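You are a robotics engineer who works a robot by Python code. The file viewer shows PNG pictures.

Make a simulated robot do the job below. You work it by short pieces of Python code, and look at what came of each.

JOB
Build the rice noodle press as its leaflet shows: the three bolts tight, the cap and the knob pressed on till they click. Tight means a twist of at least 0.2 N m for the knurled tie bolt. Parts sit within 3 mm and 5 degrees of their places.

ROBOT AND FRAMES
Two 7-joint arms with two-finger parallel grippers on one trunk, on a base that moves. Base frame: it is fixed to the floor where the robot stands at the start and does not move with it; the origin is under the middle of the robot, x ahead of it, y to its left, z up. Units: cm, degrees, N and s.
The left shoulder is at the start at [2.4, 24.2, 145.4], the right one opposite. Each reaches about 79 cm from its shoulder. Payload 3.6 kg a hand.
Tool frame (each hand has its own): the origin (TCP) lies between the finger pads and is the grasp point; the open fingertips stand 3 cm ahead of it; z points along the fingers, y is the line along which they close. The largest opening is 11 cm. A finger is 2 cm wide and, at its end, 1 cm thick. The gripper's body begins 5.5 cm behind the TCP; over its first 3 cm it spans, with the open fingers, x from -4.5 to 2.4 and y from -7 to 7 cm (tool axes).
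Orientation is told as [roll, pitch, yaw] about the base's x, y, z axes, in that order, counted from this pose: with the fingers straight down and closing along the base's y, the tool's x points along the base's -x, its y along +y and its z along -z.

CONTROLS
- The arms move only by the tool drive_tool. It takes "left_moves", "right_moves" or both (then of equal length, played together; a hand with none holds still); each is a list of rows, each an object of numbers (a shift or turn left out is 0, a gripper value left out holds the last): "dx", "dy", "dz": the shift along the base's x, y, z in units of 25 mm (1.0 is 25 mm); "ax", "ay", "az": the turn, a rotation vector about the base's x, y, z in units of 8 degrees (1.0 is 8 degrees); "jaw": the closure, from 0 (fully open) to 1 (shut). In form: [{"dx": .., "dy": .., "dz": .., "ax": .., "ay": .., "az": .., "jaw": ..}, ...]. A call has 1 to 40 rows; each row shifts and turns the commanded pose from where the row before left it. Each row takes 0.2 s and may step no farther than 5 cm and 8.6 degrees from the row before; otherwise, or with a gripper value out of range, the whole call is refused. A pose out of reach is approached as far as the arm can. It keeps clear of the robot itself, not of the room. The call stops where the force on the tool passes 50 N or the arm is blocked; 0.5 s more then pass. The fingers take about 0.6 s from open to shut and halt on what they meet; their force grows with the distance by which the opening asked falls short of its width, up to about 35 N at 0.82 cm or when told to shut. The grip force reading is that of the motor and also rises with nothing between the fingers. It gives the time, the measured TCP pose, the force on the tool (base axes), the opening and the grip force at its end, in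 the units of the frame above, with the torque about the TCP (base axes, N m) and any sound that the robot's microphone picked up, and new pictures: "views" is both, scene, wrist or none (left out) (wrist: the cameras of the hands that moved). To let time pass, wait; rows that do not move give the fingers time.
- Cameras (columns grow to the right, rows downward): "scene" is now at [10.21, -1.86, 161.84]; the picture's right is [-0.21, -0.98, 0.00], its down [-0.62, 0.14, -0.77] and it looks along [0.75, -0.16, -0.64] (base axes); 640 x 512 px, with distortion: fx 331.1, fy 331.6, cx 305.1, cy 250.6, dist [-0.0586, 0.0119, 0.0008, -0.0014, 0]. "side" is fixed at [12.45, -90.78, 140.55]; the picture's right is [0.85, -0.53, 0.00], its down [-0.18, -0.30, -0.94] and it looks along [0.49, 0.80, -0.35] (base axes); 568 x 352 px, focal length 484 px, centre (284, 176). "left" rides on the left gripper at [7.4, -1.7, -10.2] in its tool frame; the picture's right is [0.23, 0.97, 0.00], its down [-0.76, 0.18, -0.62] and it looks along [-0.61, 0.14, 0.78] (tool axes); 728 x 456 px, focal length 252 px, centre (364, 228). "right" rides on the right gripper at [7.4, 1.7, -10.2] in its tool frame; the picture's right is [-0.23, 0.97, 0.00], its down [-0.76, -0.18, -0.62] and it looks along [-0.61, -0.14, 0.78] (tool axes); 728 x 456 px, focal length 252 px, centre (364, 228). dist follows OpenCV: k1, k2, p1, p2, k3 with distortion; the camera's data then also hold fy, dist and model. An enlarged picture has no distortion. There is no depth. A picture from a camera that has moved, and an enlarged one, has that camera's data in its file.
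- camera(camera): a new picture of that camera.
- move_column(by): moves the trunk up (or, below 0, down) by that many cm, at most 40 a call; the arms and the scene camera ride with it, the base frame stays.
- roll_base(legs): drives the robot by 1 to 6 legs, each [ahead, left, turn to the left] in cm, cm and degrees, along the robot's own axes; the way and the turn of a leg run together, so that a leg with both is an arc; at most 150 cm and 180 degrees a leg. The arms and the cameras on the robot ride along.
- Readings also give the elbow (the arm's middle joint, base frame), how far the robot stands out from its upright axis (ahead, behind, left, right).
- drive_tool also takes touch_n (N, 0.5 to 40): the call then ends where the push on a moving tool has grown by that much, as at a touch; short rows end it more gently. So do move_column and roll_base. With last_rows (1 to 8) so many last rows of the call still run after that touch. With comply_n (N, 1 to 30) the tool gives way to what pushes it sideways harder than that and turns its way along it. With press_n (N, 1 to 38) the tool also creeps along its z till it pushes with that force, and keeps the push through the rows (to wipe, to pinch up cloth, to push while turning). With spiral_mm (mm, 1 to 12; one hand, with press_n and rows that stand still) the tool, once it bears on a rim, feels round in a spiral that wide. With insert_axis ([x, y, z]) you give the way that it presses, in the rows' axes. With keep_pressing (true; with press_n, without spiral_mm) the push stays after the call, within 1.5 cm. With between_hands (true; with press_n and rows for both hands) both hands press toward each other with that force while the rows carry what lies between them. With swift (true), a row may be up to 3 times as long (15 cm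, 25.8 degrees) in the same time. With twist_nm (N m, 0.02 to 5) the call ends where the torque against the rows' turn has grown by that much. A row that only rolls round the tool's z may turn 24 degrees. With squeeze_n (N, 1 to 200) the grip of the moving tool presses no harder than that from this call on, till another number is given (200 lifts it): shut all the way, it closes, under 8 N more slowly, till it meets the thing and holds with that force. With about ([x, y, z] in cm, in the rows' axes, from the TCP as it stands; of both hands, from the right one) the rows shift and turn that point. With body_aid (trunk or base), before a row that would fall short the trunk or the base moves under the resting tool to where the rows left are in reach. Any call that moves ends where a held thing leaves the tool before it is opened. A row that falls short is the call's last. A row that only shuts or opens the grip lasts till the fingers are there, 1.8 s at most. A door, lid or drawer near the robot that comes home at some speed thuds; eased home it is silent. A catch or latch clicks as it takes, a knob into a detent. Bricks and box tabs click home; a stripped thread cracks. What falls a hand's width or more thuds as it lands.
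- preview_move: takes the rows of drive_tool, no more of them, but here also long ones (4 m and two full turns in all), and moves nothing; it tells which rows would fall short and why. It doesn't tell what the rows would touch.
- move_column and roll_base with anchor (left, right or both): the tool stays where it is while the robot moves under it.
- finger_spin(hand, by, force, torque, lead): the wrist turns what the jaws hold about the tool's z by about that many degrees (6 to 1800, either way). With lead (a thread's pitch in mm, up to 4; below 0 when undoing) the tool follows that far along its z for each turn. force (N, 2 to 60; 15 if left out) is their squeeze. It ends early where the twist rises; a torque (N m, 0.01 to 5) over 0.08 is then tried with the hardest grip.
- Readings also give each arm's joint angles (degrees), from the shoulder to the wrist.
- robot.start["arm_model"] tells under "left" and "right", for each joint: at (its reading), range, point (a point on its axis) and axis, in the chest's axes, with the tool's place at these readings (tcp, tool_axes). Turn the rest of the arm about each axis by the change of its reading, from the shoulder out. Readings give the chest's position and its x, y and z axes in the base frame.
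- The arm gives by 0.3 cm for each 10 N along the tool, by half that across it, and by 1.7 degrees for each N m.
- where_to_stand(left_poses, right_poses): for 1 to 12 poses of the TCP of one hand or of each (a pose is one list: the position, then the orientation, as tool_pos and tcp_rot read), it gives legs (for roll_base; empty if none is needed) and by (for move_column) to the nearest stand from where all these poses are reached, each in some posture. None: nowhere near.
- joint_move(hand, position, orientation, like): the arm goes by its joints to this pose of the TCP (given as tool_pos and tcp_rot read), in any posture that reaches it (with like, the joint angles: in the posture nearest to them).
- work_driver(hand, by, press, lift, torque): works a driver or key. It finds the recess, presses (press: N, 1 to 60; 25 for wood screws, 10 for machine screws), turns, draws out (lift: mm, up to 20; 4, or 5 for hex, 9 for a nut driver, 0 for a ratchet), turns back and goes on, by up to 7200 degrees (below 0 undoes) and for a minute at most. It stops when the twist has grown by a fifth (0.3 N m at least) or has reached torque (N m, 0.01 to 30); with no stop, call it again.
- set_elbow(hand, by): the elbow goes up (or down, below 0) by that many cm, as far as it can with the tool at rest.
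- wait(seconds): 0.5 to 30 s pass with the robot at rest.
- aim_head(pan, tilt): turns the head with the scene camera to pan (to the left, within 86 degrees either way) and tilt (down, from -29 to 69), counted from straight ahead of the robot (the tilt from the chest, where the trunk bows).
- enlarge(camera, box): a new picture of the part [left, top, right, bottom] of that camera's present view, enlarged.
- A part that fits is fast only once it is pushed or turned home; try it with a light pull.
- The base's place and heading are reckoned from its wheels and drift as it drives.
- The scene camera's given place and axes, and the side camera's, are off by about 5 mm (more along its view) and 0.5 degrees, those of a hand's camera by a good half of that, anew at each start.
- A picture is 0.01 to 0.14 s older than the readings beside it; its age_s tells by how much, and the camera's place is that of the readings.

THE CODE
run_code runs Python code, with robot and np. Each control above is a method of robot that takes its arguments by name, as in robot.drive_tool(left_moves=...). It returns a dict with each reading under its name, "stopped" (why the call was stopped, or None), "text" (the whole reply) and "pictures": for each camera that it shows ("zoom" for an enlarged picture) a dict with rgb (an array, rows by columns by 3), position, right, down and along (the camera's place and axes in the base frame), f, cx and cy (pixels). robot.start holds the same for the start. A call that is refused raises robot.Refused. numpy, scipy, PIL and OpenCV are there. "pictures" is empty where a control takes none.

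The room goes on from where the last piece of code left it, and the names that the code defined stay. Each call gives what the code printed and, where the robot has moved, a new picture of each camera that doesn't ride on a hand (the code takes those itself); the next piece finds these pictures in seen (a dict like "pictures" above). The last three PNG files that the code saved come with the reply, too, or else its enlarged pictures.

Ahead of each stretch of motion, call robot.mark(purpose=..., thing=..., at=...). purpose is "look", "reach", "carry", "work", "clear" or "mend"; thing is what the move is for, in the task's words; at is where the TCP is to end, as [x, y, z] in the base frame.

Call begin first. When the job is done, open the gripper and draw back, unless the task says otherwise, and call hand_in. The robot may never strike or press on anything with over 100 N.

Request:
begin()

```text
The code runs in /workdir/runs/start0.
time_s: 0.0
left_tool_pos: [51.6, 22.58, 117.93]
left_tcp_rot: [0.1, 0.1, 0.0]
left_force: [0.4, 0.0, -0.2]
left_wrist_torque: [-0.02, -0.02, 0.0]
left_finger_gap: 10.99
left_grasp_force: 0.0
left_joint angles: [48.0, 18.2, -28.2, 79.8, 101.8, -154.5, 91.0]
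left_elbow: [26.18, 32.63, 126.81]
right_tool_pos: [45.73, -16.48, 119.43]
right_tcp_rot: [0.0, -0.1, 0.1]
right_force: [-0.3, 0.0, 0.8]
right_wrist_torque: [0.04, 0.0, 0.0]
right_finger_gap: 11.0
right_grasp_force: 0.2
right_joint angles: [72.6, 35.0, -77.8, 96.2, 113.0, -113.9, 96.6]
right_elbow: [28.24, -39.71, 137.42]
trunk travel left (down, up): [-56.7, 19.6]
robot x, y, heading: [-0.17, 0.27, -0.2]
stands out: [56.2, 30.6, 39.9, 46.8]
chest position: [0.5, 0.11, 145.31]
chest axes: [[0.9999, 0.0, -0.0121], [0.0, 1.0, 0.0], [0.0121, 0.0, 0.9999]]
head pan, tilt: [-12.2, 39.6]
at 0 s; pictures: scene, side
```

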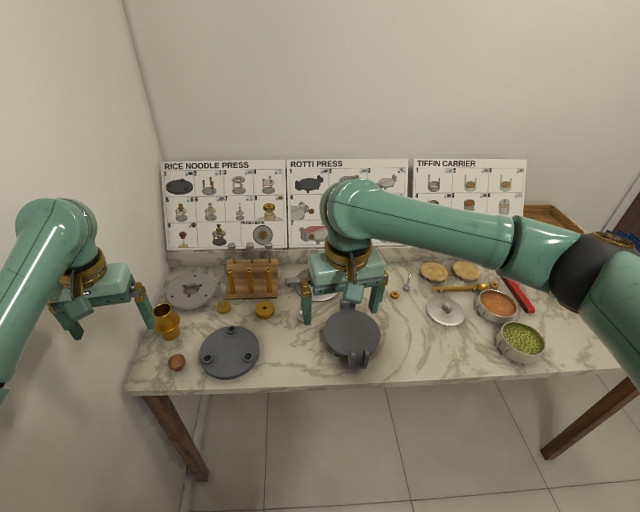

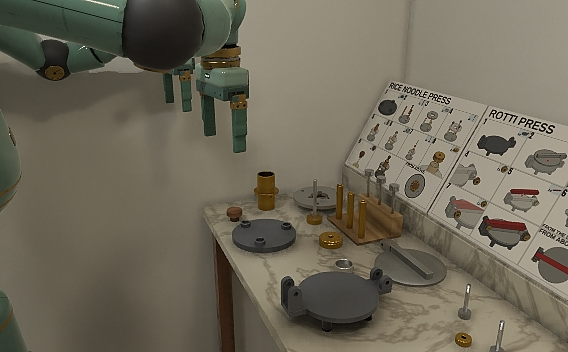

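```python
from PIL import Image
def save(p,name,sc=1):
    im=Image.fromarray(p['rgb'] if isinstance(p,dict) else p)
    if sc!=1: im=im.resize((int(im.width*sc),int(im.height*sc)),Image.LANCZOS)
    im.save(name)
r=robot.enlarge(camera='scene',box=[158,155,292,255]); z=r['pictures']['zoom']; print(z['rgb'].shape, {k:v for k,v in z.items() if k!='rgb'}); save(z,'leaf.png')
r=robot.enlarge(camera='scene',box=[145,235,305,390]); z=r['pictures']['zoom']; save(z,'parts.png')
r=robot.enlarge(camera='side',box=[215,155,415,275]); z=r['pictures']['zoom']; save(z,'parts2.png')
print(r['text'])
print(robot.start.keys())
```

```text
(512, 640, 3) {'position': array([ 10.21,  -1.86, 161.84]), 'right': array([-2.120e-01, -9.773e-01,  1.000e-04]), 'down': array([-0.6234,  0.1352, -0.7701]), 'along': array([ 0.7526, -0.1633, -0.6379]), 'f': 1557.7, 'cx': 701.7, 'cy': 473.8, 'age_s': 0.099}
2.84 times; it has an f, cx and cy of its own
dict_keys(['stopped', 'text', 'time_s', 'left_tool_pos', 'left_tcp_rot', 'left_force', 'left_wrist_torque', 'left_finger_gap', 'left_grasp_force', 'left_joint angles', 'left_elbow', 'right_tool_pos', 'right_tcp_rot', 'right_force', 'right_wrist_torque', 'right_finger_gap', 'right_grasp_force', 'right_joint angles', 'right_elbow', 'trunk travel left (down, up)', 'robot x, y, heading', 'stands out', 'chest position', 'chest axes', 'head pan, tilt', 'pictures', 'arm_model'])
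at 0 s; pictures: leaf.png, parts.png, parts2.png
```

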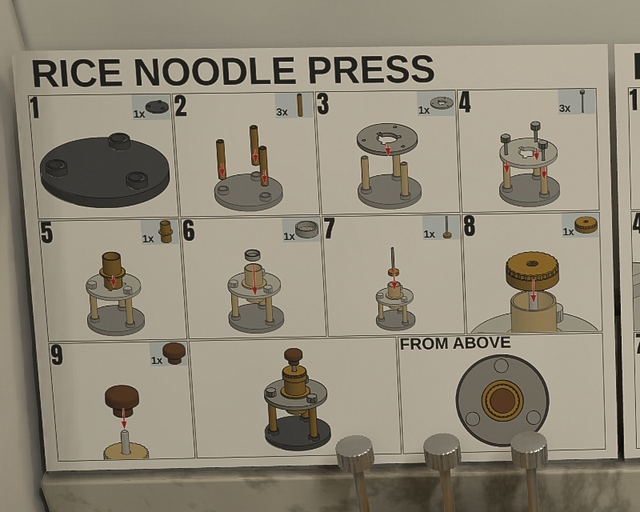

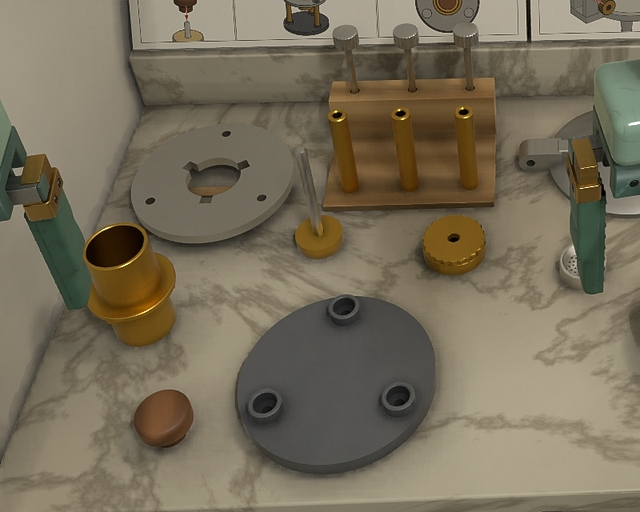

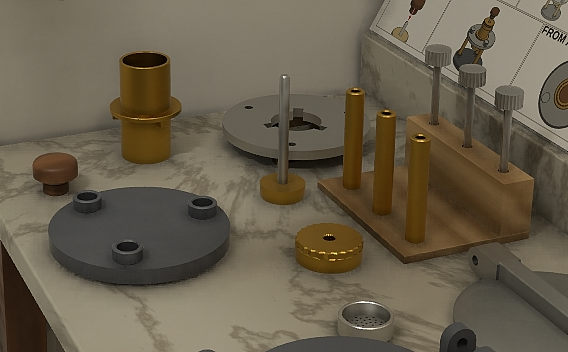

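```python
def zoom(cam,box,name=None):
    r=robot.enlarge(camera=cam,box=box); z=r['pictures']['zoom']
    if name: save(z,name)
    return z
def mosaic(zs,ncol,name):
    ims=[z['rgb'] if isinstance(z,dict) else z for z in zs]
    h=max(i.shape[0] for i in ims); w=max(i.shape[1] for i in ims)
    nr=(len(ims)+ncol-1)//ncol
    M=np.zeros((nr*h,ncol*w,3),np.uint8)
    for k,i in enumerate(ims):
        M[(k//ncol)*h:(k//ncol)*h+i.shape[0],(k%ncol)*w:(k%ncol)*w+i.shape[1]]=i
    save(M,name)
zs=[zoom('scene',b) for b in ([192,168,226,198],[222,168,256,198],[252,168,286,198],[164,194,198,224])]
mosaic(zs,2,'l1.png')
zs=[zoom('scene',b) for b in ([194,194,228,224],[223,194,257,224],[253,193,287,223],[167,221,201,251])]
mosaic(zs,2,'l2.png')
zs=[zoom('scene',b) for b in ([203,221,237,251],[244,219,280,251])]
mosaic(zs,2,'l3.png')
```

```text
at 0 s; pictures: l1.png, l2.png, l3.png
```

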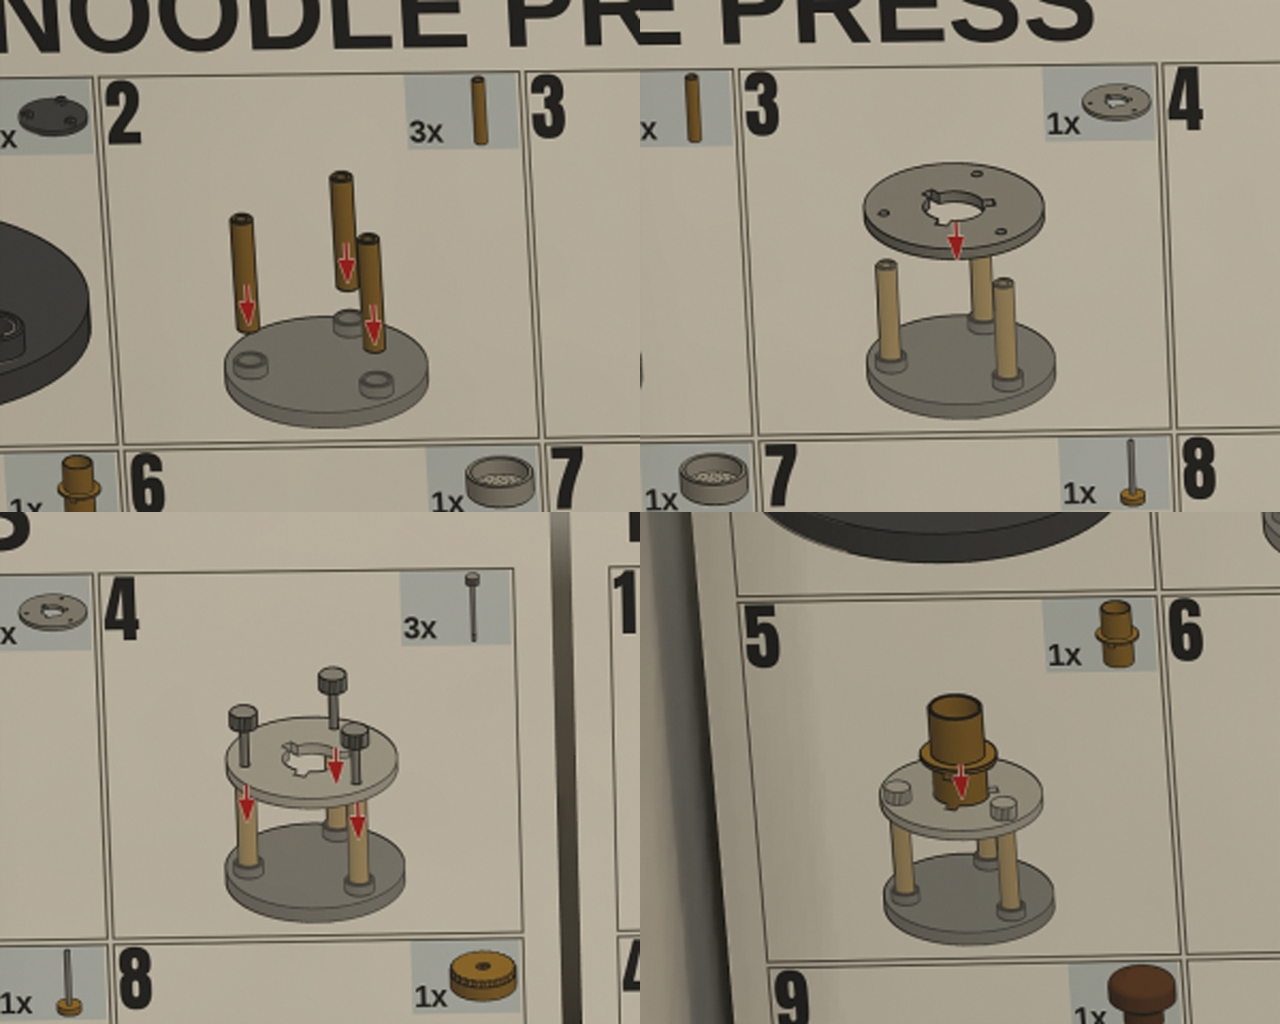

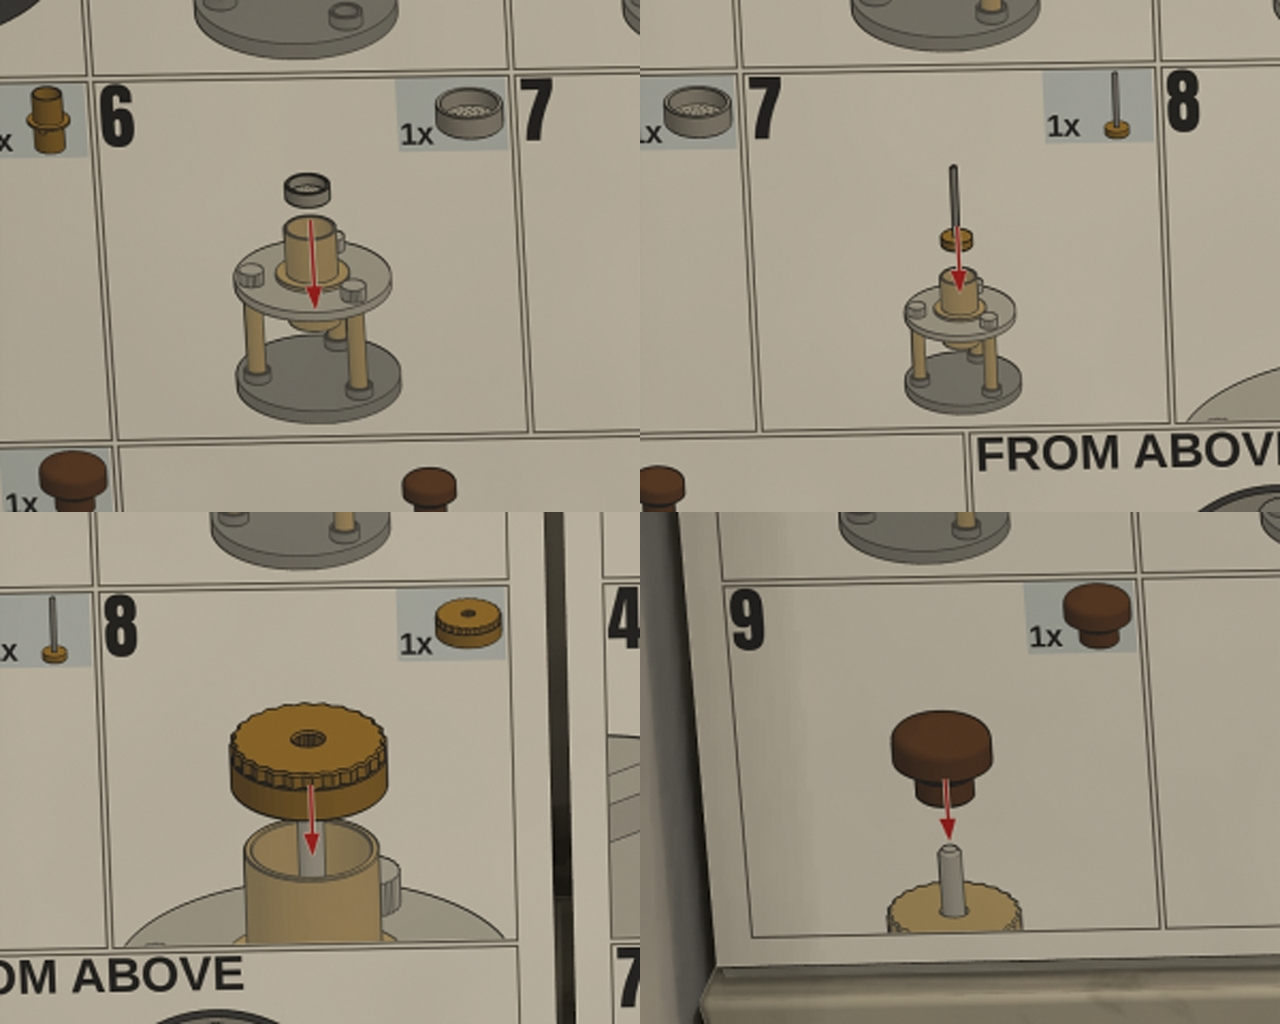

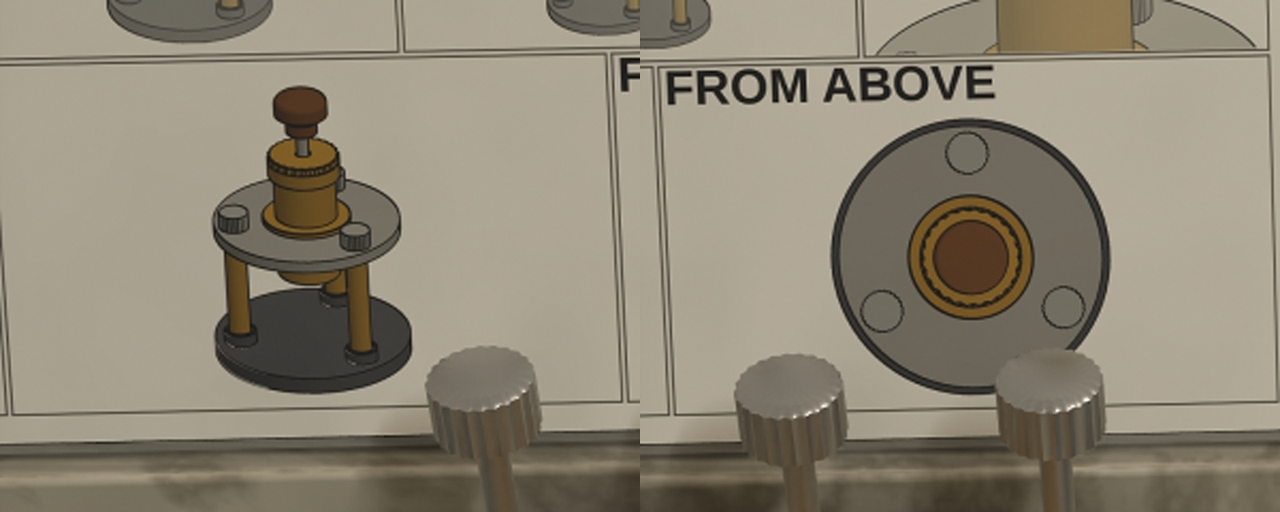

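```python
pl=robot.camera(camera='left')['pictures']['left']; pr=robot.camera(camera='right')['pictures']['right']
mosaic([pl,pr],1,'h.png')
print({k:v for k,v in pl.items() if k!='rgb'})
Z={}
Z['s_base']=zoom('scene',[194,320,266,382]); Z['s_rack']=zoom('scene',[212,238,292,302]); Z['s_plate']=zoom('scene',[160,262,222,312]); Z['s_barrel']=zoom('scene',[142,298,197,342])
mosaic([Z[k] for k in ('s_base','s_rack','s_plate','s_barrel')],2,'a.png')
Z['d_base']=zoom('side',[222,208,308,261]); Z['d_rack']=zoom('side',[300,163,434,246]); Z['d_plate']=zoom('side',[280,172,370,228]); Z['d_barrel']=zoom('side',[215,166,305,222])
mosaic([Z[k] for k in ('d_base','d_rack','d_plate','d_barrel')],2,'b.png')
```

```text
{'position': array([ 44.01,  20.92, 128.21]), 'right': array([-2.274e-01,  9.738e-01, -3.000e-04]), 'down': array([0.7629, 0.1784, 0.6214]), 'along': array([ 0.6052,  0.1411, -0.7835]), 'f': 252.2, 'cx': 364.0, 'cy': 228.0, 'age_s': 0.094}
at 0 s; pictures: h.png, a.png, b.png
```

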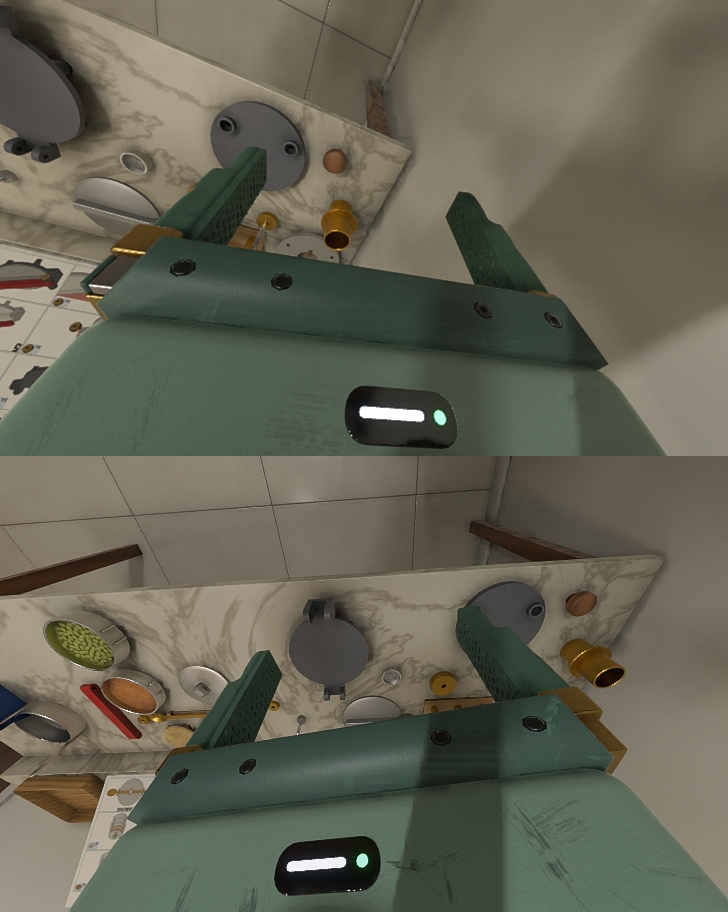

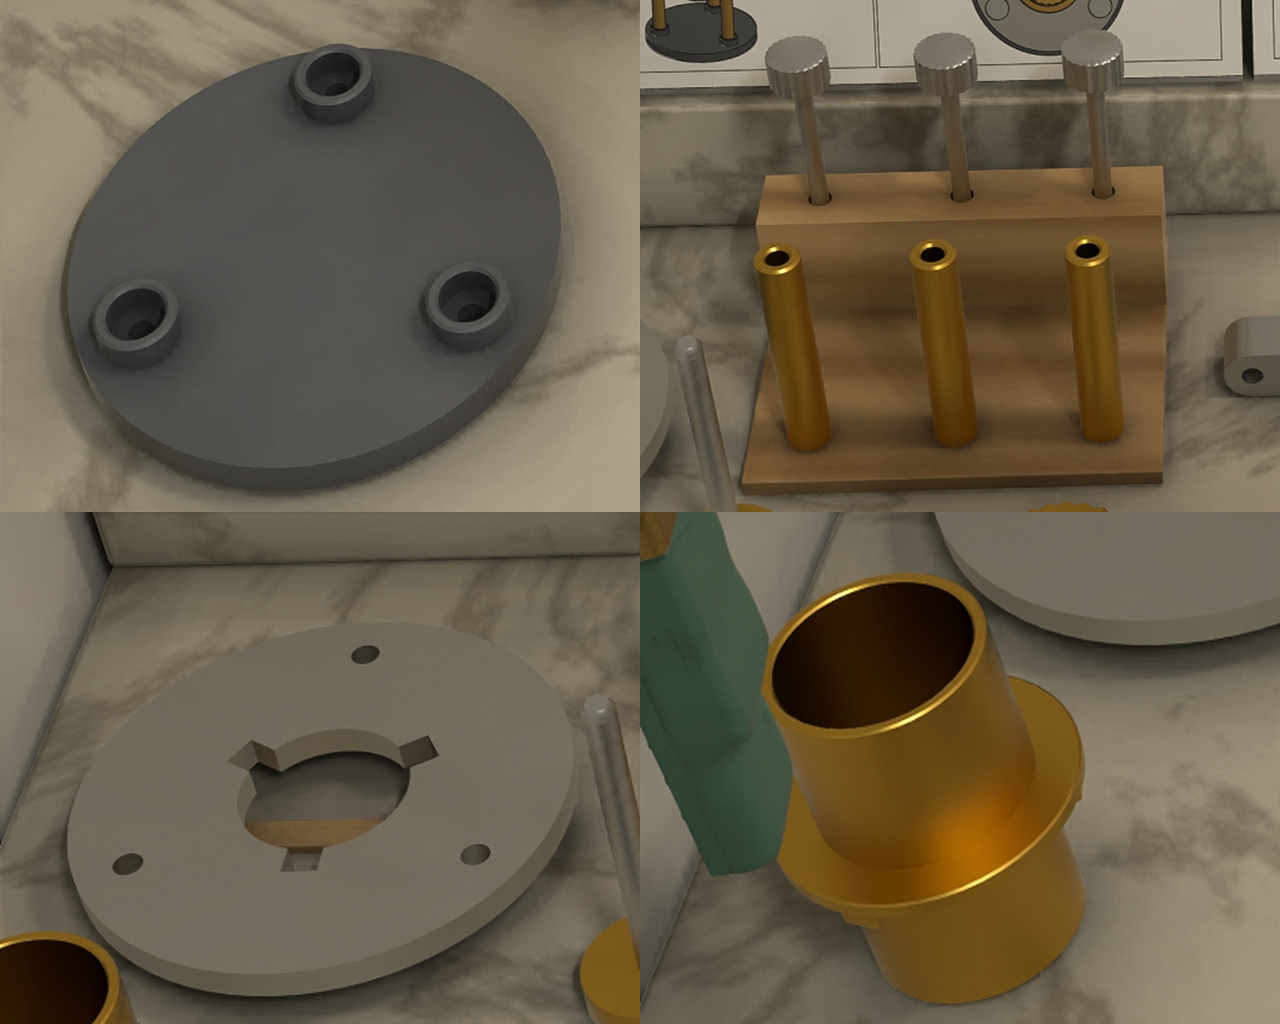

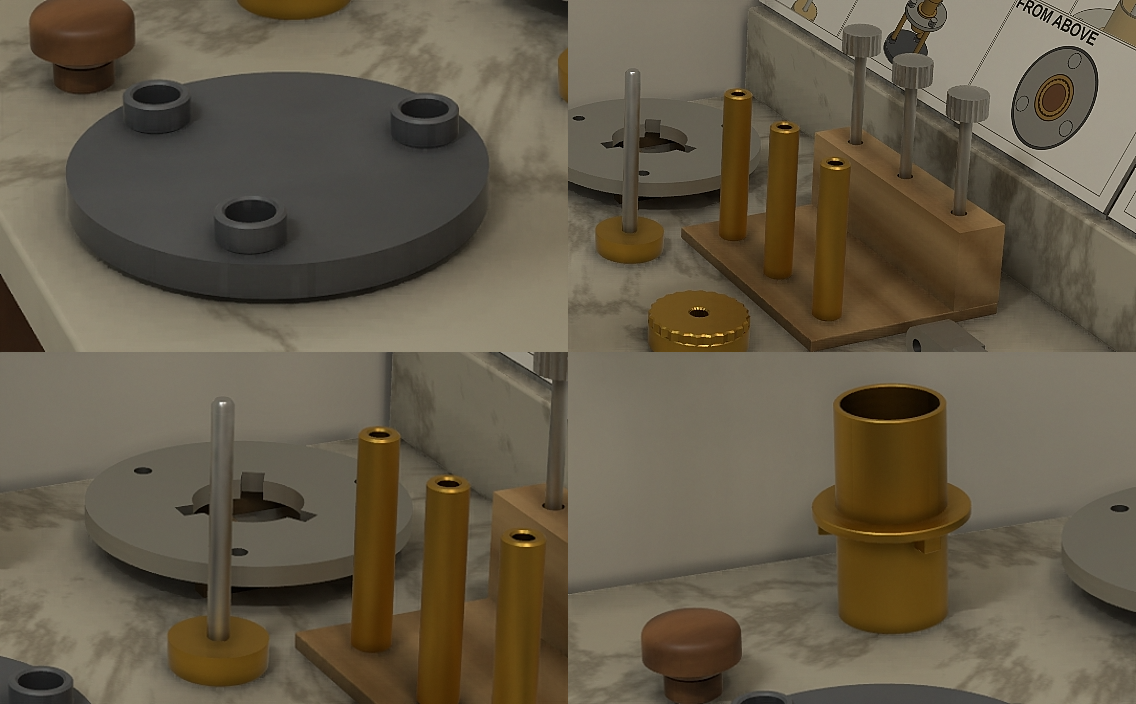

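```python
from scipy.spatial.transform import Rotation as Rot
from scipy.optimize import least_squares
import cv2
np.set_printoptions(precision=3,suppress=True,linewidth=160)
def ray(p,u,v):
    d=np.array(p['along'])+np.array(p['right'])*(u-p['cx'])/p['f']+np.array(p['down'])*(v-p['cy'])/p['f']
    return np.array(p['position'],float),d/np.linalg.norm(d)
def proj(p,X):
    X=np.asarray(X,float)-p['position']; z=X@p['along']
    return np.stack([p['cx']+p['f']*(X@p['right'])/z,p['cy']+p['f']*(X@p['down'])/z],-1)
def tri(obs):
    A=np.zeros((3,3));b=np.zeros(3);R=[ray(*o) for o in obs]
    for o,d in R:
        M=np.eye(3)-np.outer(d,d);A+=M;b+=M@o
    X=np.linalg.solve(A,b)
    return X,[round(float(np.linalg.norm(np.cross(X-o,d))),2) for o,d in R]
def onz(p,u,v,z):
    o,d=ray(p,u,v); return o+d*(z-o[2])/d[2]
T={'sockFar':[(Z['s_base'],332,74),(Z['d_base'],425,107)],
'sockL':[(Z['s_base'],136,314),(Z['d_base'],156,94)],
'sockR':[(Z['s_base'],468,296),(Z['d_base'],250,212)],
'pil1':[(Z['s_rack'],777-640,258),(Z['d_rack'],738-568,93)],
'pil2':[(Z['s_rack'],933-640,254),(Z['d_rack'],785-568,126)],
'pil3':[(Z['s_rack'],1088-640,250),(Z['d_rack'],835-568,162)],
'pil3bot':[(Z['s_rack'],1103-640,428),(Z['d_rack'],827-568,314)],
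'bolt1':[(Z['s_rack'],796-640,53),(Z['d_rack'],862-568,31)],
'bolt2':[(Z['s_rack'],944-640,50),(Z['d_rack'],913-568,60)],
'bolt3':[(Z['s_rack'],1092-640,47),(Z['d_rack'],968-568,93)],
'bolt3hole':[(Z['s_rack'],1103-640,192),(Z['d_rack'],959-568,212)],
'rod':[(Z['s_rack'],687-640,343),(Z['d_rack'],633-568,70)],
'barrel':[(Z['s_barrel'],874-640,655-512),(Z['d_barrel'],890-568,403-352)],
'barrelbot':[(Z['s_barrel'],975-640,920-512),(Z['d_barrel'],892-568,612-352)],
'holeL':[(Z['s_plate'],127,863-512),(Z['d_plate'],143,470-352)],
'holeR':[(Z['s_plate'],475,854-512),(Z['d_plate'],239,552-352)],
}
for k,o in T.items(): print(k,*tri(o))
print(robot.start['arm_model'])
```

```text
sockFar [72.813  6.506 83.784] [0.47, 0.47]
sockL [64.311 13.229 83.814] [0.4, 0.4]
sockR [62.672  2.496 83.817] [0.41, 0.41]
pil1 [89.263  5.267 91.788] [0.5, 0.5]
pil2 [88.223 -0.716 91.812] [0.53, 0.53]
pil3 [87.137 -6.676 91.849] [0.54, 0.54]
pil3bot [87.276 -6.585 81.702] [0.59, 0.59]
bolt1 [98.125  3.722 94.82 ] [0.46, 0.46]
bolt2 [97.054 -2.235 94.88 ] [0.52, 0.52]
bolt3 [95.986 -8.201 94.882] [0.53, 0.53]
bolt3hole [96.094 -8.123 86.934] [0.61, 0.61]
rod [83.297  8.501 93.551] [0.46, 0.46]
barrel [77.026 24.307 91.416] [0.38, 0.38]
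barrelbot [77.169 24.649 80.683] [0.36, 0.36]
holeL [90.167 24.692 83.171] [0.42, 0.42]
holeR [88.282 13.932 83.187] [0.47, 0.47]
{'left': {'at': [48.03, 18.16, -28.23, 79.82, 101.83, -154.47, 91.02], 'range': [[-66.0, 170.0], [-23.0, 147.0], [-147.0, 147.0], [2.0, 144.0], [-164.0, 164.0], [-164.0, 164.0], [-172.0, 172.0]], 'point': [[1.93, 17.37, 0.03], [1.93, 24.17, 0.03], [8.55, 27.09, -5.92], [26.02, 32.59, -18.17], [35.18, 30.14, -16.26], [51.09, 22.56, -7.72], [51.15, 22.56, -13.22]], 'axis': [[0.0, -1.0, 0.0], [0.6684, 0.0, 0.7438], [-0.7068, -0.3117, 0.6351], [-0.1119, -0.8372, -0.5354], [-0.8124, 0.3873, -0.4358], [-0.8715, 0.015, 0.4902], [-0.0114, 0.0, 0.9999]], 'slides': [False, False, False, False, False, False, False], 'tcp': [51.3, 22.56, -26.72], 'tool_axes': [[-0.9999, -0.0006, -0.0114], [-0.0006, 1.0, 0.0], [0.0114, 0.0, -0.9999]]}, 'right': {'at': [72.63, 35.05, -77.8, 96.19, 113.0, -113.92, 96.61], 'range': [[-66.0, 170.0], [-23.0, 147.0], [-147.0, 147.0], [2.0, 144.0], [-164.0, 164.0], [-164.0, 164.0], [-172.0, 172.0]], 'point': [[1.93, -17.37, 0.03], [1.93, -24.17, 0.03], [9.25, -29.55, -2.26], [28.06, -39.75, -7.49], [35.22, -33.27, -7.63], [45.23, -16.47, -6.44], [45.31, -16.48, -11.94]], 'axis': [[0.0, -1.0, 0.0], [-0.2981, 0.0, -0.9545], [0.7814, -0.5743, -0.244], [0.1755, -0.173, 0.9692], [0.5111, 0.8574, 0.0605], [0.8669, 0.1011, -0.4881], [0.0141, -0.0006, -0.9999]], 'slides': [False, False, False, False, False, False, False], 'tcp': [45.5, -16.49, -25.44], 'tool_axes': [[-0.9999, -0.0019, -0.0141], [-0.0019, 1.0, -0.0006], [0.0141, -0.0006, -0.9999]]}}
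at 0 s; pictures: none, as the robot has not moved
```

```python
Z['s_all']=zoom('scene',[60,180,420,500],'a.png')
Z['r_all']=zoom('right',[380,40,728,260],'b.png')
Z['l_all']=zoom('left',[100,40,440,280],'c.png')
```

```text
at 0 s; pictures: a.png, b.png, c.png
```

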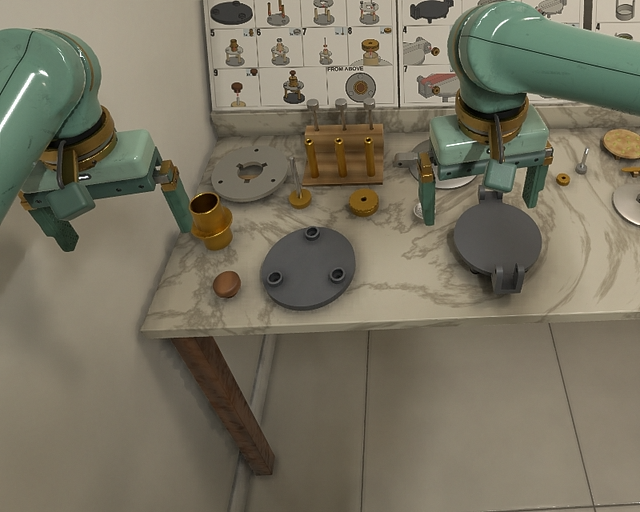

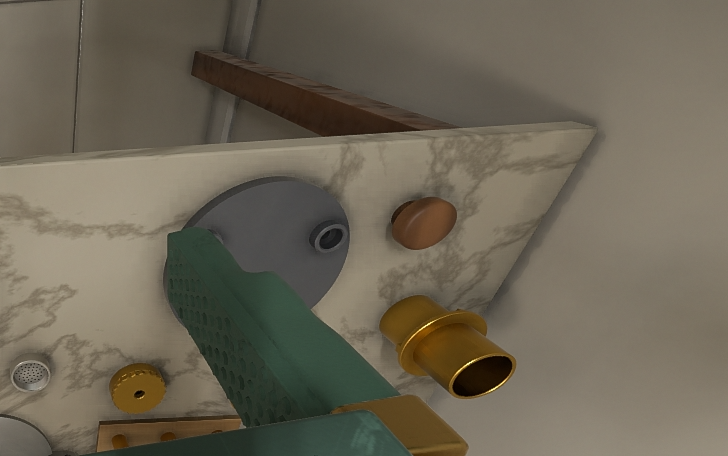

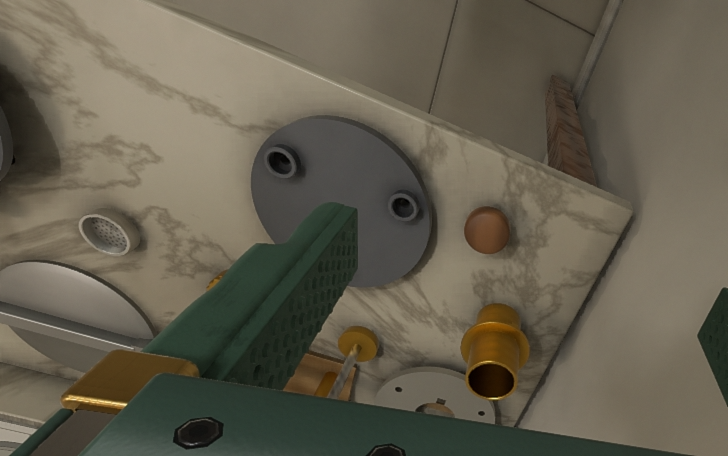

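```python
print('corner',tri([(Z['s_all'],140,330),(Z['r_all'],596,127),(Z['l_all'],633,211)]))
print('sockL',tri([(Z['s_base'],136,314),(Z['r_all'],330,236),(Z['l_all'],404,207)]),tri([(Z['r_all'],330,236),(Z['l_all'],404,207)]))
print('barrel',tri([(Z['s_barrel'],874-640,655-512),(Z['r_all'],483,376),(Z['l_all'],491,380)]))
zt=81
for n,(u,v) in dict(corner=(140,330),edge=(630,312),backcorner=(218,138),backr=(425,132),knob=(227,283),cap=(363,200)).items(): print(n,onz(Z['s_all'],u,v,zt))
print('wall floor',onz(Z['s_all'],245,510,0),onz(Z['s_all'],275,338,0),'leg',onz(Z['s_all'],272,474,0),onz(Z['s_all'],253,474,0))
print('die',tri([(Z['r_all'],30,376),(Z['l_all'],104,235)]))
print('cap',tri([(Z['r_all'],139,394),(Z['s_all'],363,198)]))
print('knob',tri([(Z['r_all'],427,224),(Z['l_all'],488,231),(Z['s_all'],226,282)]))
zl=zoom('scene',[158,155,292,255]); zs_=zoom('side',[330,70,500,215],'a.png')
```

```text
corner (array([60.04 , 34.423, 81.307]), [0.66, 0.23, 0.47])
sockL (array([63.303, 12.47 , 84.599]), [0.61, 0.34, 0.31]) (array([63.338, 12.137, 84.547]), [0.05, 0.05])
barrel (array([75.732, 23.379, 92.391]), [0.54, 0.27, 0.34])
corner [60.418 35.287 81.   ]
edge [ 46.194 -45.115  81.   ]
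backcorner [106.301  27.229  81.   ]
backr [ 98.042 -20.821  81.   ]
knob [66.339 22.013 81.   ]
cap [80.243 -3.865 81.   ]
wall floor [54.069 36.037  0.   ] [98.552 29.026  0.   ] leg [60.58  29.384  0.   ] [61.662 34.373  0.   ]
die (array([ 73.138, -16.464,  84.04 ]), [0.09, 0.09])
cap (array([82.419, -3.979, 79.376]), [0.17, 0.17])
knob (array([63.958, 20.481, 84.663]), [0.32, 0.37, 0.61])
at 0 s; pictures: a.png
```

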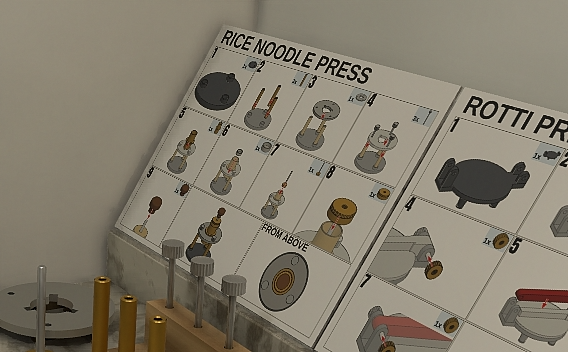

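```python
P=[[98.1,3.7,96,0,0,-10],[96,-8.2,96,0,0,-10],[98.1,3.7,110,0,0,-10],[89,17,85,0,0,-10],[77,24.3,90,0,0,-10],[64.5,21.3,85,0,0,-10],[74,-16.5,84.5,0,0,-10],[66.6,7.4,115,0,0,-10],[62.7,2.5,112,0,0,-10],[62.7,2.5,92,0,0,-10],[64.3,13.2,112,0,0,-10]]
r=robot.where_to_stand(left_poses=P); print(r)
r=robot.where_to_stand(right_poses=P); print(r)
r=robot.where_to_stand(left_poses=P[:2]); print(r)
r=robot.where_to_stand(left_poses=P[3:]); print(r)
save(zoom('side',[0,0,284,352]),'a.png')
print([m for m in dir(robot) if not m.startswith('_')])
```

```text
{'stopped': None, 'text': 'legs: [[37.5, -30.0, 0.0], [0.0, 0.0, -60.0]]\nby: -20.0', 'legs': [[37.5, -30.0, 0.0], [0.0, 0.0, -60.0]], 'by': -20.0, 'pictures': {}}
{'stopped': None, 'text': 'legs: [[37.5, -15.0, 0.0], [0.0, 0.0, 60.0]]\nby: -20.0', 'legs': [[37.5, -15.0, 0.0], [0.0, 0.0, 60.0]], 'by': -20.0, 'pictures': {}}
{'stopped': None, 'text': 'legs: [[45.0, -7.5, 0.0]]\nby: -30.0', 'legs': [[45.0, -7.5, 0.0]], 'by': -30.0, 'pictures': {}}
{'stopped': None, 'text': 'legs: [[22.5, 0.0, 0.0], [0.0, 0.0, -30.0]]\nby: -30.0', 'legs': [[22.5, 0.0, 0.0], [0.0, 0.0, -30.0]], 'by': -30.0, 'pictures': {}}
['Refused', 'start']
at 0 s; pictures: scene, side, a.png
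```

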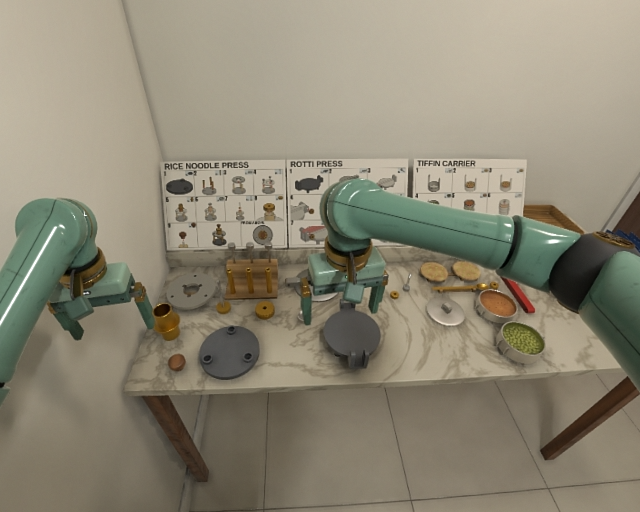

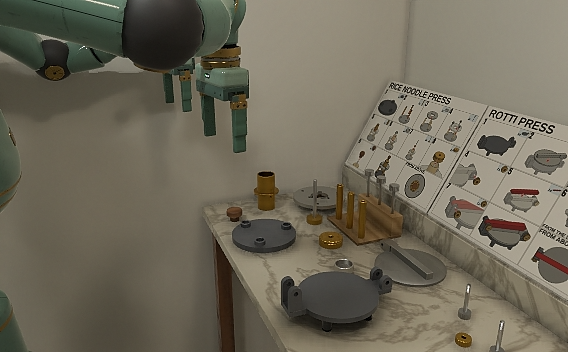

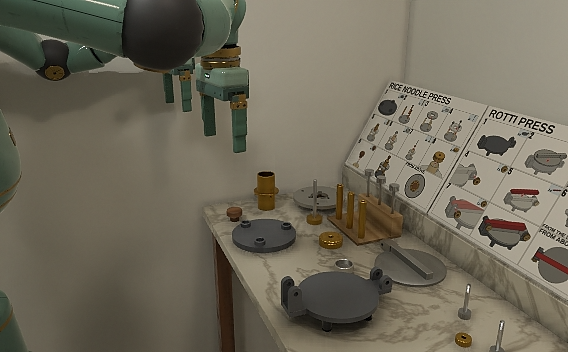

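```python
sd=seen['side']; sc0=seen['scene']
for uv in [(22,170),(12,300),(25,350)]:
    o,d=ray(sd,*uv); print([ (o+d*(y-o[1])/d[1]).round(1) for y in (-10,0,10)])
AM=robot.start['arm_model']
def fk(h,q):
    m=AM[h]; R=np.eye(3); t=np.zeros(3); pts=[]; axs=[]
    for i in range(7):
        p=np.array(m['point'][i]); a=np.array(m['axis'][i]); a=a/np.linalg.norm(a)
        pts.append(R@p+t); axs.append(R@a)
        Ri=Rot.from_rotvec(a*np.radians(q[i]-m['at'][i])).as_matrix()
        t=R@(p-Ri@p)+t; R=R@Ri
    return R@np.array(m['tcp'])+t, R@np.array(m['tool_axes']).T, np.array(pts), np.array(axs)
R0=np.diag([-1.,1,-1])
def rpy2R(r): return Rot.from_euler('xyz',r,degrees=True).as_matrix()@R0
def R2rpy(R): return Rot.from_matrix(R@R0.T).as_euler('xyz',degrees=True)
def ik(h,p,R,q0,it=60):
    q=np.array(q0,float); lim=np.array(AM[h]['range'])
    for k in range(it):
        t,Rt,pts,ax=fk(h,q)
        e=np.r_[p-t,Rot.from_matrix(R@Rt.T).as_rotvec()*30]
        if np.linalg.norm(e)<0.02: break
        J=np.vstack([np.cross(ax,t-pts).T,ax.T*30])
        dq=J.T@np.linalg.solve(J@J.T+4*np.eye(6),e)
        for _ in range(2):
            bad=((q+np.degrees(dq)>lim[:,1])|(q+np.degrees(dq)<lim[:,0]))&((q<=lim[:,0]+1e-6)|(q>=lim[:,1]-1e-6))
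            if bad.any(): J[:,bad]=0; dq=J.T@np.linalg.solve(J@J.T+4*np.eye(6),e)
        dq=np.degrees(dq); dq*=min(1,12/abs(dq).max()); q=np.clip(q+dq,lim[:,0],lim[:,1])
    return q,np.linalg.norm(e),pts
for h in ('left','right'):
    for q4 in (2,10,20,30,40,144):
        q=np.array(AM[h]['at']); q[3]=q4; pts=fk(h,q)[2]; print(h,q4,np.linalg.norm(pts[5]-pts[1]).round(1))
print(robot.preview_move(left_moves=[dict(dx=(64-51.6)/2.5,dy=(13-22.6)/2.5,dz=(92-118)/2.5)])['text'])
print(robot.preview_move(left_moves=[dict(dx=(75-51.6)/2.5,dy=(22-22.6)/2.5,dz=(92-118)/2.5)])['text'])
print(robot.preview_move(left_moves=[dict(dx=(68-51.6)/2.5,dy=(22-22.6)/2.5,dz=(92-118)/2.5)])['text'])
for x in (58,61,64,67,70,73,76,80):
    print(x,robot.where_to_stand(left_poses=[[x,24,95,0,0,0]])['text'].replace('\n',' '))
```

```text
[array([ 14.9, -10. , 115.3]), array([ 15.2,   0. , 112.1]), array([ 15.5,  10. , 109. ])]
[array([  9.7, -10. ,  93.5]), array([ 9.4,  0. , 87.7]), array([ 9.1, 10. , 81.9])]
[array([  9.9, -10. ,  83.3]), array([ 9.6, -0. , 76.2]), array([ 9.3, 10. , 69.1])]
left 2 60.1
left 10 60.3
left 20 60.1
left 30 59.5
left 40 58.4
left 144 24.2
right 2 60.1
right 10 60.3
right 20 60.1
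right 30 59.5
right 40 58.4
right 144 24.2
left hand would fall short: row 1 (row 1: the arm is stretched; short by 14.2 cm and 0.0 degrees; the last pose is in reach with the trunk moved by -35.0 cm; with body_aid the robot looks for a place from which the rows are in reach)
left hand would fall short: row 1 (row 1: the arm is stretched; short by 22.2 cm and 0.0 degrees; the last pose is in reach with the trunk moved by -50.0 cm; with body_aid the robot looks for a place from which the rows are in reach)
left hand would fall short: row 1 (row 1: the arm is stretched; short by 16.4 cm and 0.0 degrees; the last pose is in reach with the trunk moved by -40.0 cm; with body_aid the robot looks for a place from which the rows are in reach)
58 legs: [[7.5, 0.0, 0.0]] by: -20.0
61 legs: [[15.0, 0.0, 0.0]] by: -10.0
64 legs: [[7.5, 0.0, 0.0]] by: -30.0
67 legs: [[15.0, 0.0, 0.0]] by: -20.0
70 legs: [[15.0, 0.0, 0.0]] by: -30.0
73 legs: [[22.5, 0.0, 0.0]] by: -20.0
76 legs: [[30.0, 0.0, 0.0]] by: -10.0
80 legs: [[30.0, 0.0, 0.0]] by: -20.0
at 0 s; pictures: scene, side
```

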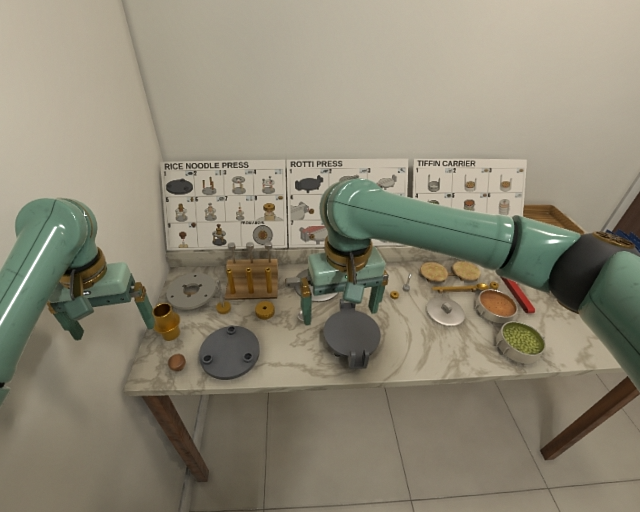

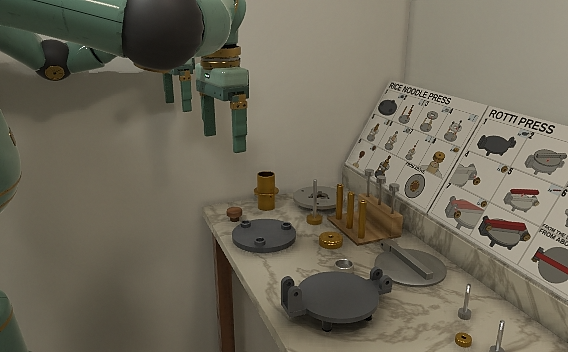

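```python
import time
c10,s10=np.cos(np.radians(10)),np.sin(np.radians(10))
U=np.array([c10,-s10,0]); V=np.array([s10,c10,0]); EZ=np.array([0,0,1.])
def uv(X): X=np.asarray(X); return np.array([X@U,X@V,X[2]])
def xy(u,v,z): return u*U+v*V+z*EZ
# sample arm postures (first 4 joints) -> wrist, elbow, margins with tool down
def table(h,N=1500000,seed=0):
    m=AM[h]; lim=np.array(m['range']); rng=np.random.default_rng(seed)
    lo=lim[:4,0].copy(); hi=lim[:4,1].copy(); lo[3]=35
    q=rng.uniform(lo,hi,(N,4))
    W=np.tile(np.array(m['point'][5],float),(N,1)); E=np.tile(np.array(m['point'][3],float),(N,1)); F=np.tile(np.array(m['point'][4],float),(N,1))
    for i in (3,2,1,0):
        a=np.array(m['axis'][i]); p=np.array(m['point'][i]); Ri=Rot.from_rotvec(np.radians(q[:,i]-m['at'][i])[:,None]*a/np.linalg.norm(a))
        W=Ri.apply(W-p)+p; E=Ri.apply(E-p)+p; F=Ri.apply(F-p)+p
    f=(W-F)/np.linalg.norm(W-F,axis=1)[:,None]; bend=np.degrees(np.arccos(-f[:,2]))
    mg=np.minimum(np.minimum(q-lo,hi-q).min(1),120-bend)
    ok=(mg>0)&(q[:,2]<40)&(q[:,1]<90)
    return q[ok],W[ok],E[ok],mg[ok]
from scipy.spatial import cKDTree
t0=time.time()
TB={h:table(h) for h in ('left','right')}; KD={h:cKDTree(TB[h][1]) for h in TB}
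print(time.time()-t0,len(TB['left'][0]))
WP=dict(b1=(96,20.7,115),b3=(96,8.6,115),b1u=(96,20.7,124),plate=(84,31,104),barrel=(71.6,37.3,110),knob=(59.8,32.2,104),die=(75.7,-3.4,104),nR=(61.3,13.3,128),nRlo=(61.3,13.3,112),nL=(61,24.2,128),ctr=(64.3,18.9,130))
def evalstand(h,cu,cv,th,zc,verbose=False,WP=WP):
    f=np.array([np.cos(np.radians(th)),np.sin(np.radians(th)),0]); l=np.array([-f[1],f[0],0]); C=np.array([cu,cv,zc])+0.6*f
    out=[]
    for k,w in WP.items():
        d=np.array(w)-C; p=[d@f,d@l,d[2]]
        idx=KD[h].query_ball_point(p,1.3)
        if not idx: 
            out.append(-10)
            if verbose: print(k,'none',np.round(p,1))
            else: return -10
            continue
        idx=np.array(idx); E=TB[h][2][idx]; Ew=C+E[:,:1]*f+E[:,1:2]*l+E[:,2:]*EZ
        sc=np.minimum(TB[h][3][idx],(36-Ew[:,1])*3); sc=np.minimum(sc,(Ew[:,2]-100)*3)
        j=sc.argmax(); out.append(sc[j])
        if verbose: print(k,np.round(p,1),sc[j].round(1),TB[h][0][idx[j]].round(0),Ew[j].round(1))
    return min(out)
for h in ('left','right'):
    res=[]
    for cu in (31,34,37,40):
        for cv in range(-40,10,3):
            for th in (range(-60,11,10) if h=='left' else range(0,71,10)):
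                for zc in (115,120,125,130,135,140):
                    s=evalstand(h,cu,cv,th,zc)
                    if s>0: res.append((round(s,1),cu,cv,th,zc))
    res.sort(reverse=True); print(h,len(res),[tuple(map(float,r)) for r in res[:25]]); print([tuple(map(float,r)) for r in res if r[1]<=37][:15])
print(time.time()-t0)
```

```text
3.666398048400879 453889
left 0 []
[]
right 222 [(14.2, 37.0, -7.0, 60.0, 125.0), (13.9, 34.0, -10.0, 70.0, 125.0), (13.5, 40.0, -10.0, 70.0, 130.0), (13.5, 31.0, -10.0, 70.0, 120.0), (13.0, 31.0, -1.0, 50.0, 120.0), (12.7, 31.0, -4.0, 60.0, 120.0), (12.6, 37.0, 2.0, 40.0, 120.0), (12.5, 34.0, -1.0, 50.0, 120.0), (12.5, 31.0, -1.0, 50.0, 115.0), (12.3, 37.0, -10.0, 70.0, 125.0), (12.3, 31.0, 5.0, 40.0, 120.0), (11.8, 34.0, 2.0, 40.0, 115.0), (11.5, 37.0, 5.0, 30.0, 115.0), (11.5, 34.0, -1.0, 50.0, 125.0), (11.3, 40.0, -4.0, 50.0, 125.0), (11.3, 37.0, -4.0, 50.0, 120.0), (11.2, 31.0, -4.0, 60.0, 125.0), (11.0, 40.0, -1.0, 40.0, 120.0), (10.8, 37.0, -1.0, 50.0, 125.0), (10.7, 37.0, 5.0, 30.0, 120.0), (10.7, 34.0, -4.0, 50.0, 115.0), (10.5, 40.0, 2.0, 40.0, 125.0), (10.4, 34.0, -7.0, 60.0, 120.0), (10.3, 40.0, -1.0, 50.0, 125.0), (10.2, 40.0, -1.0, 50.0, 130.0)]
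[(14.2, 37.0, -7.0, 60.0, 125.0), (13.9, 34.0, -10.0, 70.0, 125.0), (13.5, 31.0, -10.0, 70.0, 120.0), (13.0, 31.0, -1.0, 50.0, 120.0), (12.7, 31.0, -4.0, 60.0, 120.0), (12.6, 37.0, 2.0, 40.0, 120.0), (12.5, 34.0, -1.0, 50.0, 120.0), (12.5, 31.0, -1.0, 50.0, 115.0), (12.3, 37.0, -10.0, 70.0, 125.0), (12.3, 31.0, 5.0, 40.0, 120.0), (11.8, 34.0, 2.0, 40.0, 115.0), (11.5, 37.0, 5.0, 30.0, 115.0), (11.5, 34.0, -1.0, 50.0, 125.0), (11.3, 37.0, -4.0, 50.0, 120.0), (11.2, 31.0, -4.0, 60.0, 125.0)]
4.077012777328491
at 0 s; pictures: none, as the robot has not moved
```

```python
CAMW={'scene':(640,512),'side':(568,352),'left':(728,456),'right':(728,456)}
def pix(p,X):
    X=np.asarray(X,float)-p['position']; z=X@p['along']; x=X@p['right']/z; y=X@p['down']/z
    if 'dist' in p:
        k1,k2,p1,p2,k3=p['dist']; r2=x*x+y*y; k=1+k1*r2+k2*r2*r2
        x,y=x*k+2*p1*x*y+p2*(r2+2*x*x),y*k+p1*(r2+2*y*y)+2*p2*x*y
    return np.array([p['cx']+p['f']*x,p['cy']+p.get('fy',p['f'])*y]),z
def cam(c): return robot.camera(camera=c)['pictures'][c]
def look(c,X,size,full=None):
    """zoom on world point X, with picture height about size cm"""
    p=full or cam(c); (u,v),d=pix(p,X); W,H=CAMW[c]
    h=min(H,max(p['f']*size/d,16)); w=h*W/H
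    u=np.clip(u,w/2,W-w/2); v=np.clip(v,h/2,H-h/2)
    z=zoom(c,[int(round(t)) for t in (u-w/2,v-h/2,u+w/2,v+h/2)]); z['cam']=c
    return z
PT=dict(base=([66.6,7.4,83],17),pil1=([89.3,5.3,87],13),pil2=([88.2,-.7,87],13),pil3=([87.1,-6.7,87],13),bolts=([97,-2.2,90],16),plate=([92.3,18.8,83],15),barrel=([77,24.3,86],14),knob=([64.5,21.3,83],8),plunger=([83.3,8.5,87],15),cap=([79,-3.8,82],8),die=([74.5,-16,82],8))
Z0={}
for c in ('scene','side','left','right'):
    f_=cam(c); Z0[c,'full']=f_
    for k,(X,s) in PT.items():
        if c in('left','right') and k not in ('base','barrel','knob','cap','die','plunger','plate'): continue
        Z0[c,k]=look(c,X,s,f_)
mosaic([Z0['side',k] for k in ('knob','cap','die','plunger','pil3','bolts')],2,'a.png')
mosaic([Z0['scene',k] for k in ('knob','cap','die','plunger')],2,'b.png')
robot.mark(purpose='look',thing='rice noodle press parts',at=[45.7,-16.5,119.4])
r=robot.aim_head(pan=-15,tilt=64); print(r['text']); print({k:v for k,v in r['pictures']['scene'].items() if k!='rgb'})
```

```text
time_s: 1.3
left_tool_pos: [51.6, 22.59, 117.93]
left_tcp_rot: [0.1, 0.1, 0.0]
left_force: [-0.4, 0.0, 0.3]
left_wrist_torque: [-0.03, -0.02, 0.0]
left_finger_gap: 10.99
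left_grasp_force: 0.0
left_joint angles: [48.0, 18.2, -28.2, 79.8, 101.8, -154.5, 91.0]
left_elbow: [26.18, 32.63, 126.81]
right_tool_pos: [45.73, -16.48, 119.43]
right_tcp_rot: [0.0, -0.1, 0.1]
right_force: [0.3, -0.5, 0.5]
right_wrist_torque: [0.01, -0.01, 0.02]
right_finger_gap: 11.0
right_grasp_force: 0.1
right_joint angles: [72.6, 35.0, -77.8, 96.2, 113.0, -113.9, 96.6]
right_elbow: [28.24, -39.71, 137.42]
trunk travel left (down, up): [-56.7, 19.6]
robot x, y, heading: [-0.17, 0.27, -0.2]
stands out: [56.2, 30.6, 39.9, 46.8]
chest position: [0.5, 0.11, 145.31]
chest axes: [[0.9999, 0.0, -0.0121], [0.0, 1.0, 0.0], [0.0121, 0.0, 0.9999]]
head pan, tilt: [-14.9, 63.9]
{'position': array([  7.75,  -1.64, 158.58]), 'right': array([-0.258, -0.966,  0.   ]), 'down': array([-0.868,  0.232, -0.439]), 'along': array([ 0.424, -0.113, -0.898]), 'f': 331.1, 'cx': 305.1, 'cy': 250.6, 'fy': 331.6, 'dist': array([-0.059,  0.012,  0.001, -0.001,  0.   ]), 'model': 'radial', 'age_s': 0.109}
at 1 s; pictures: scene, side, a.png, b.png
```

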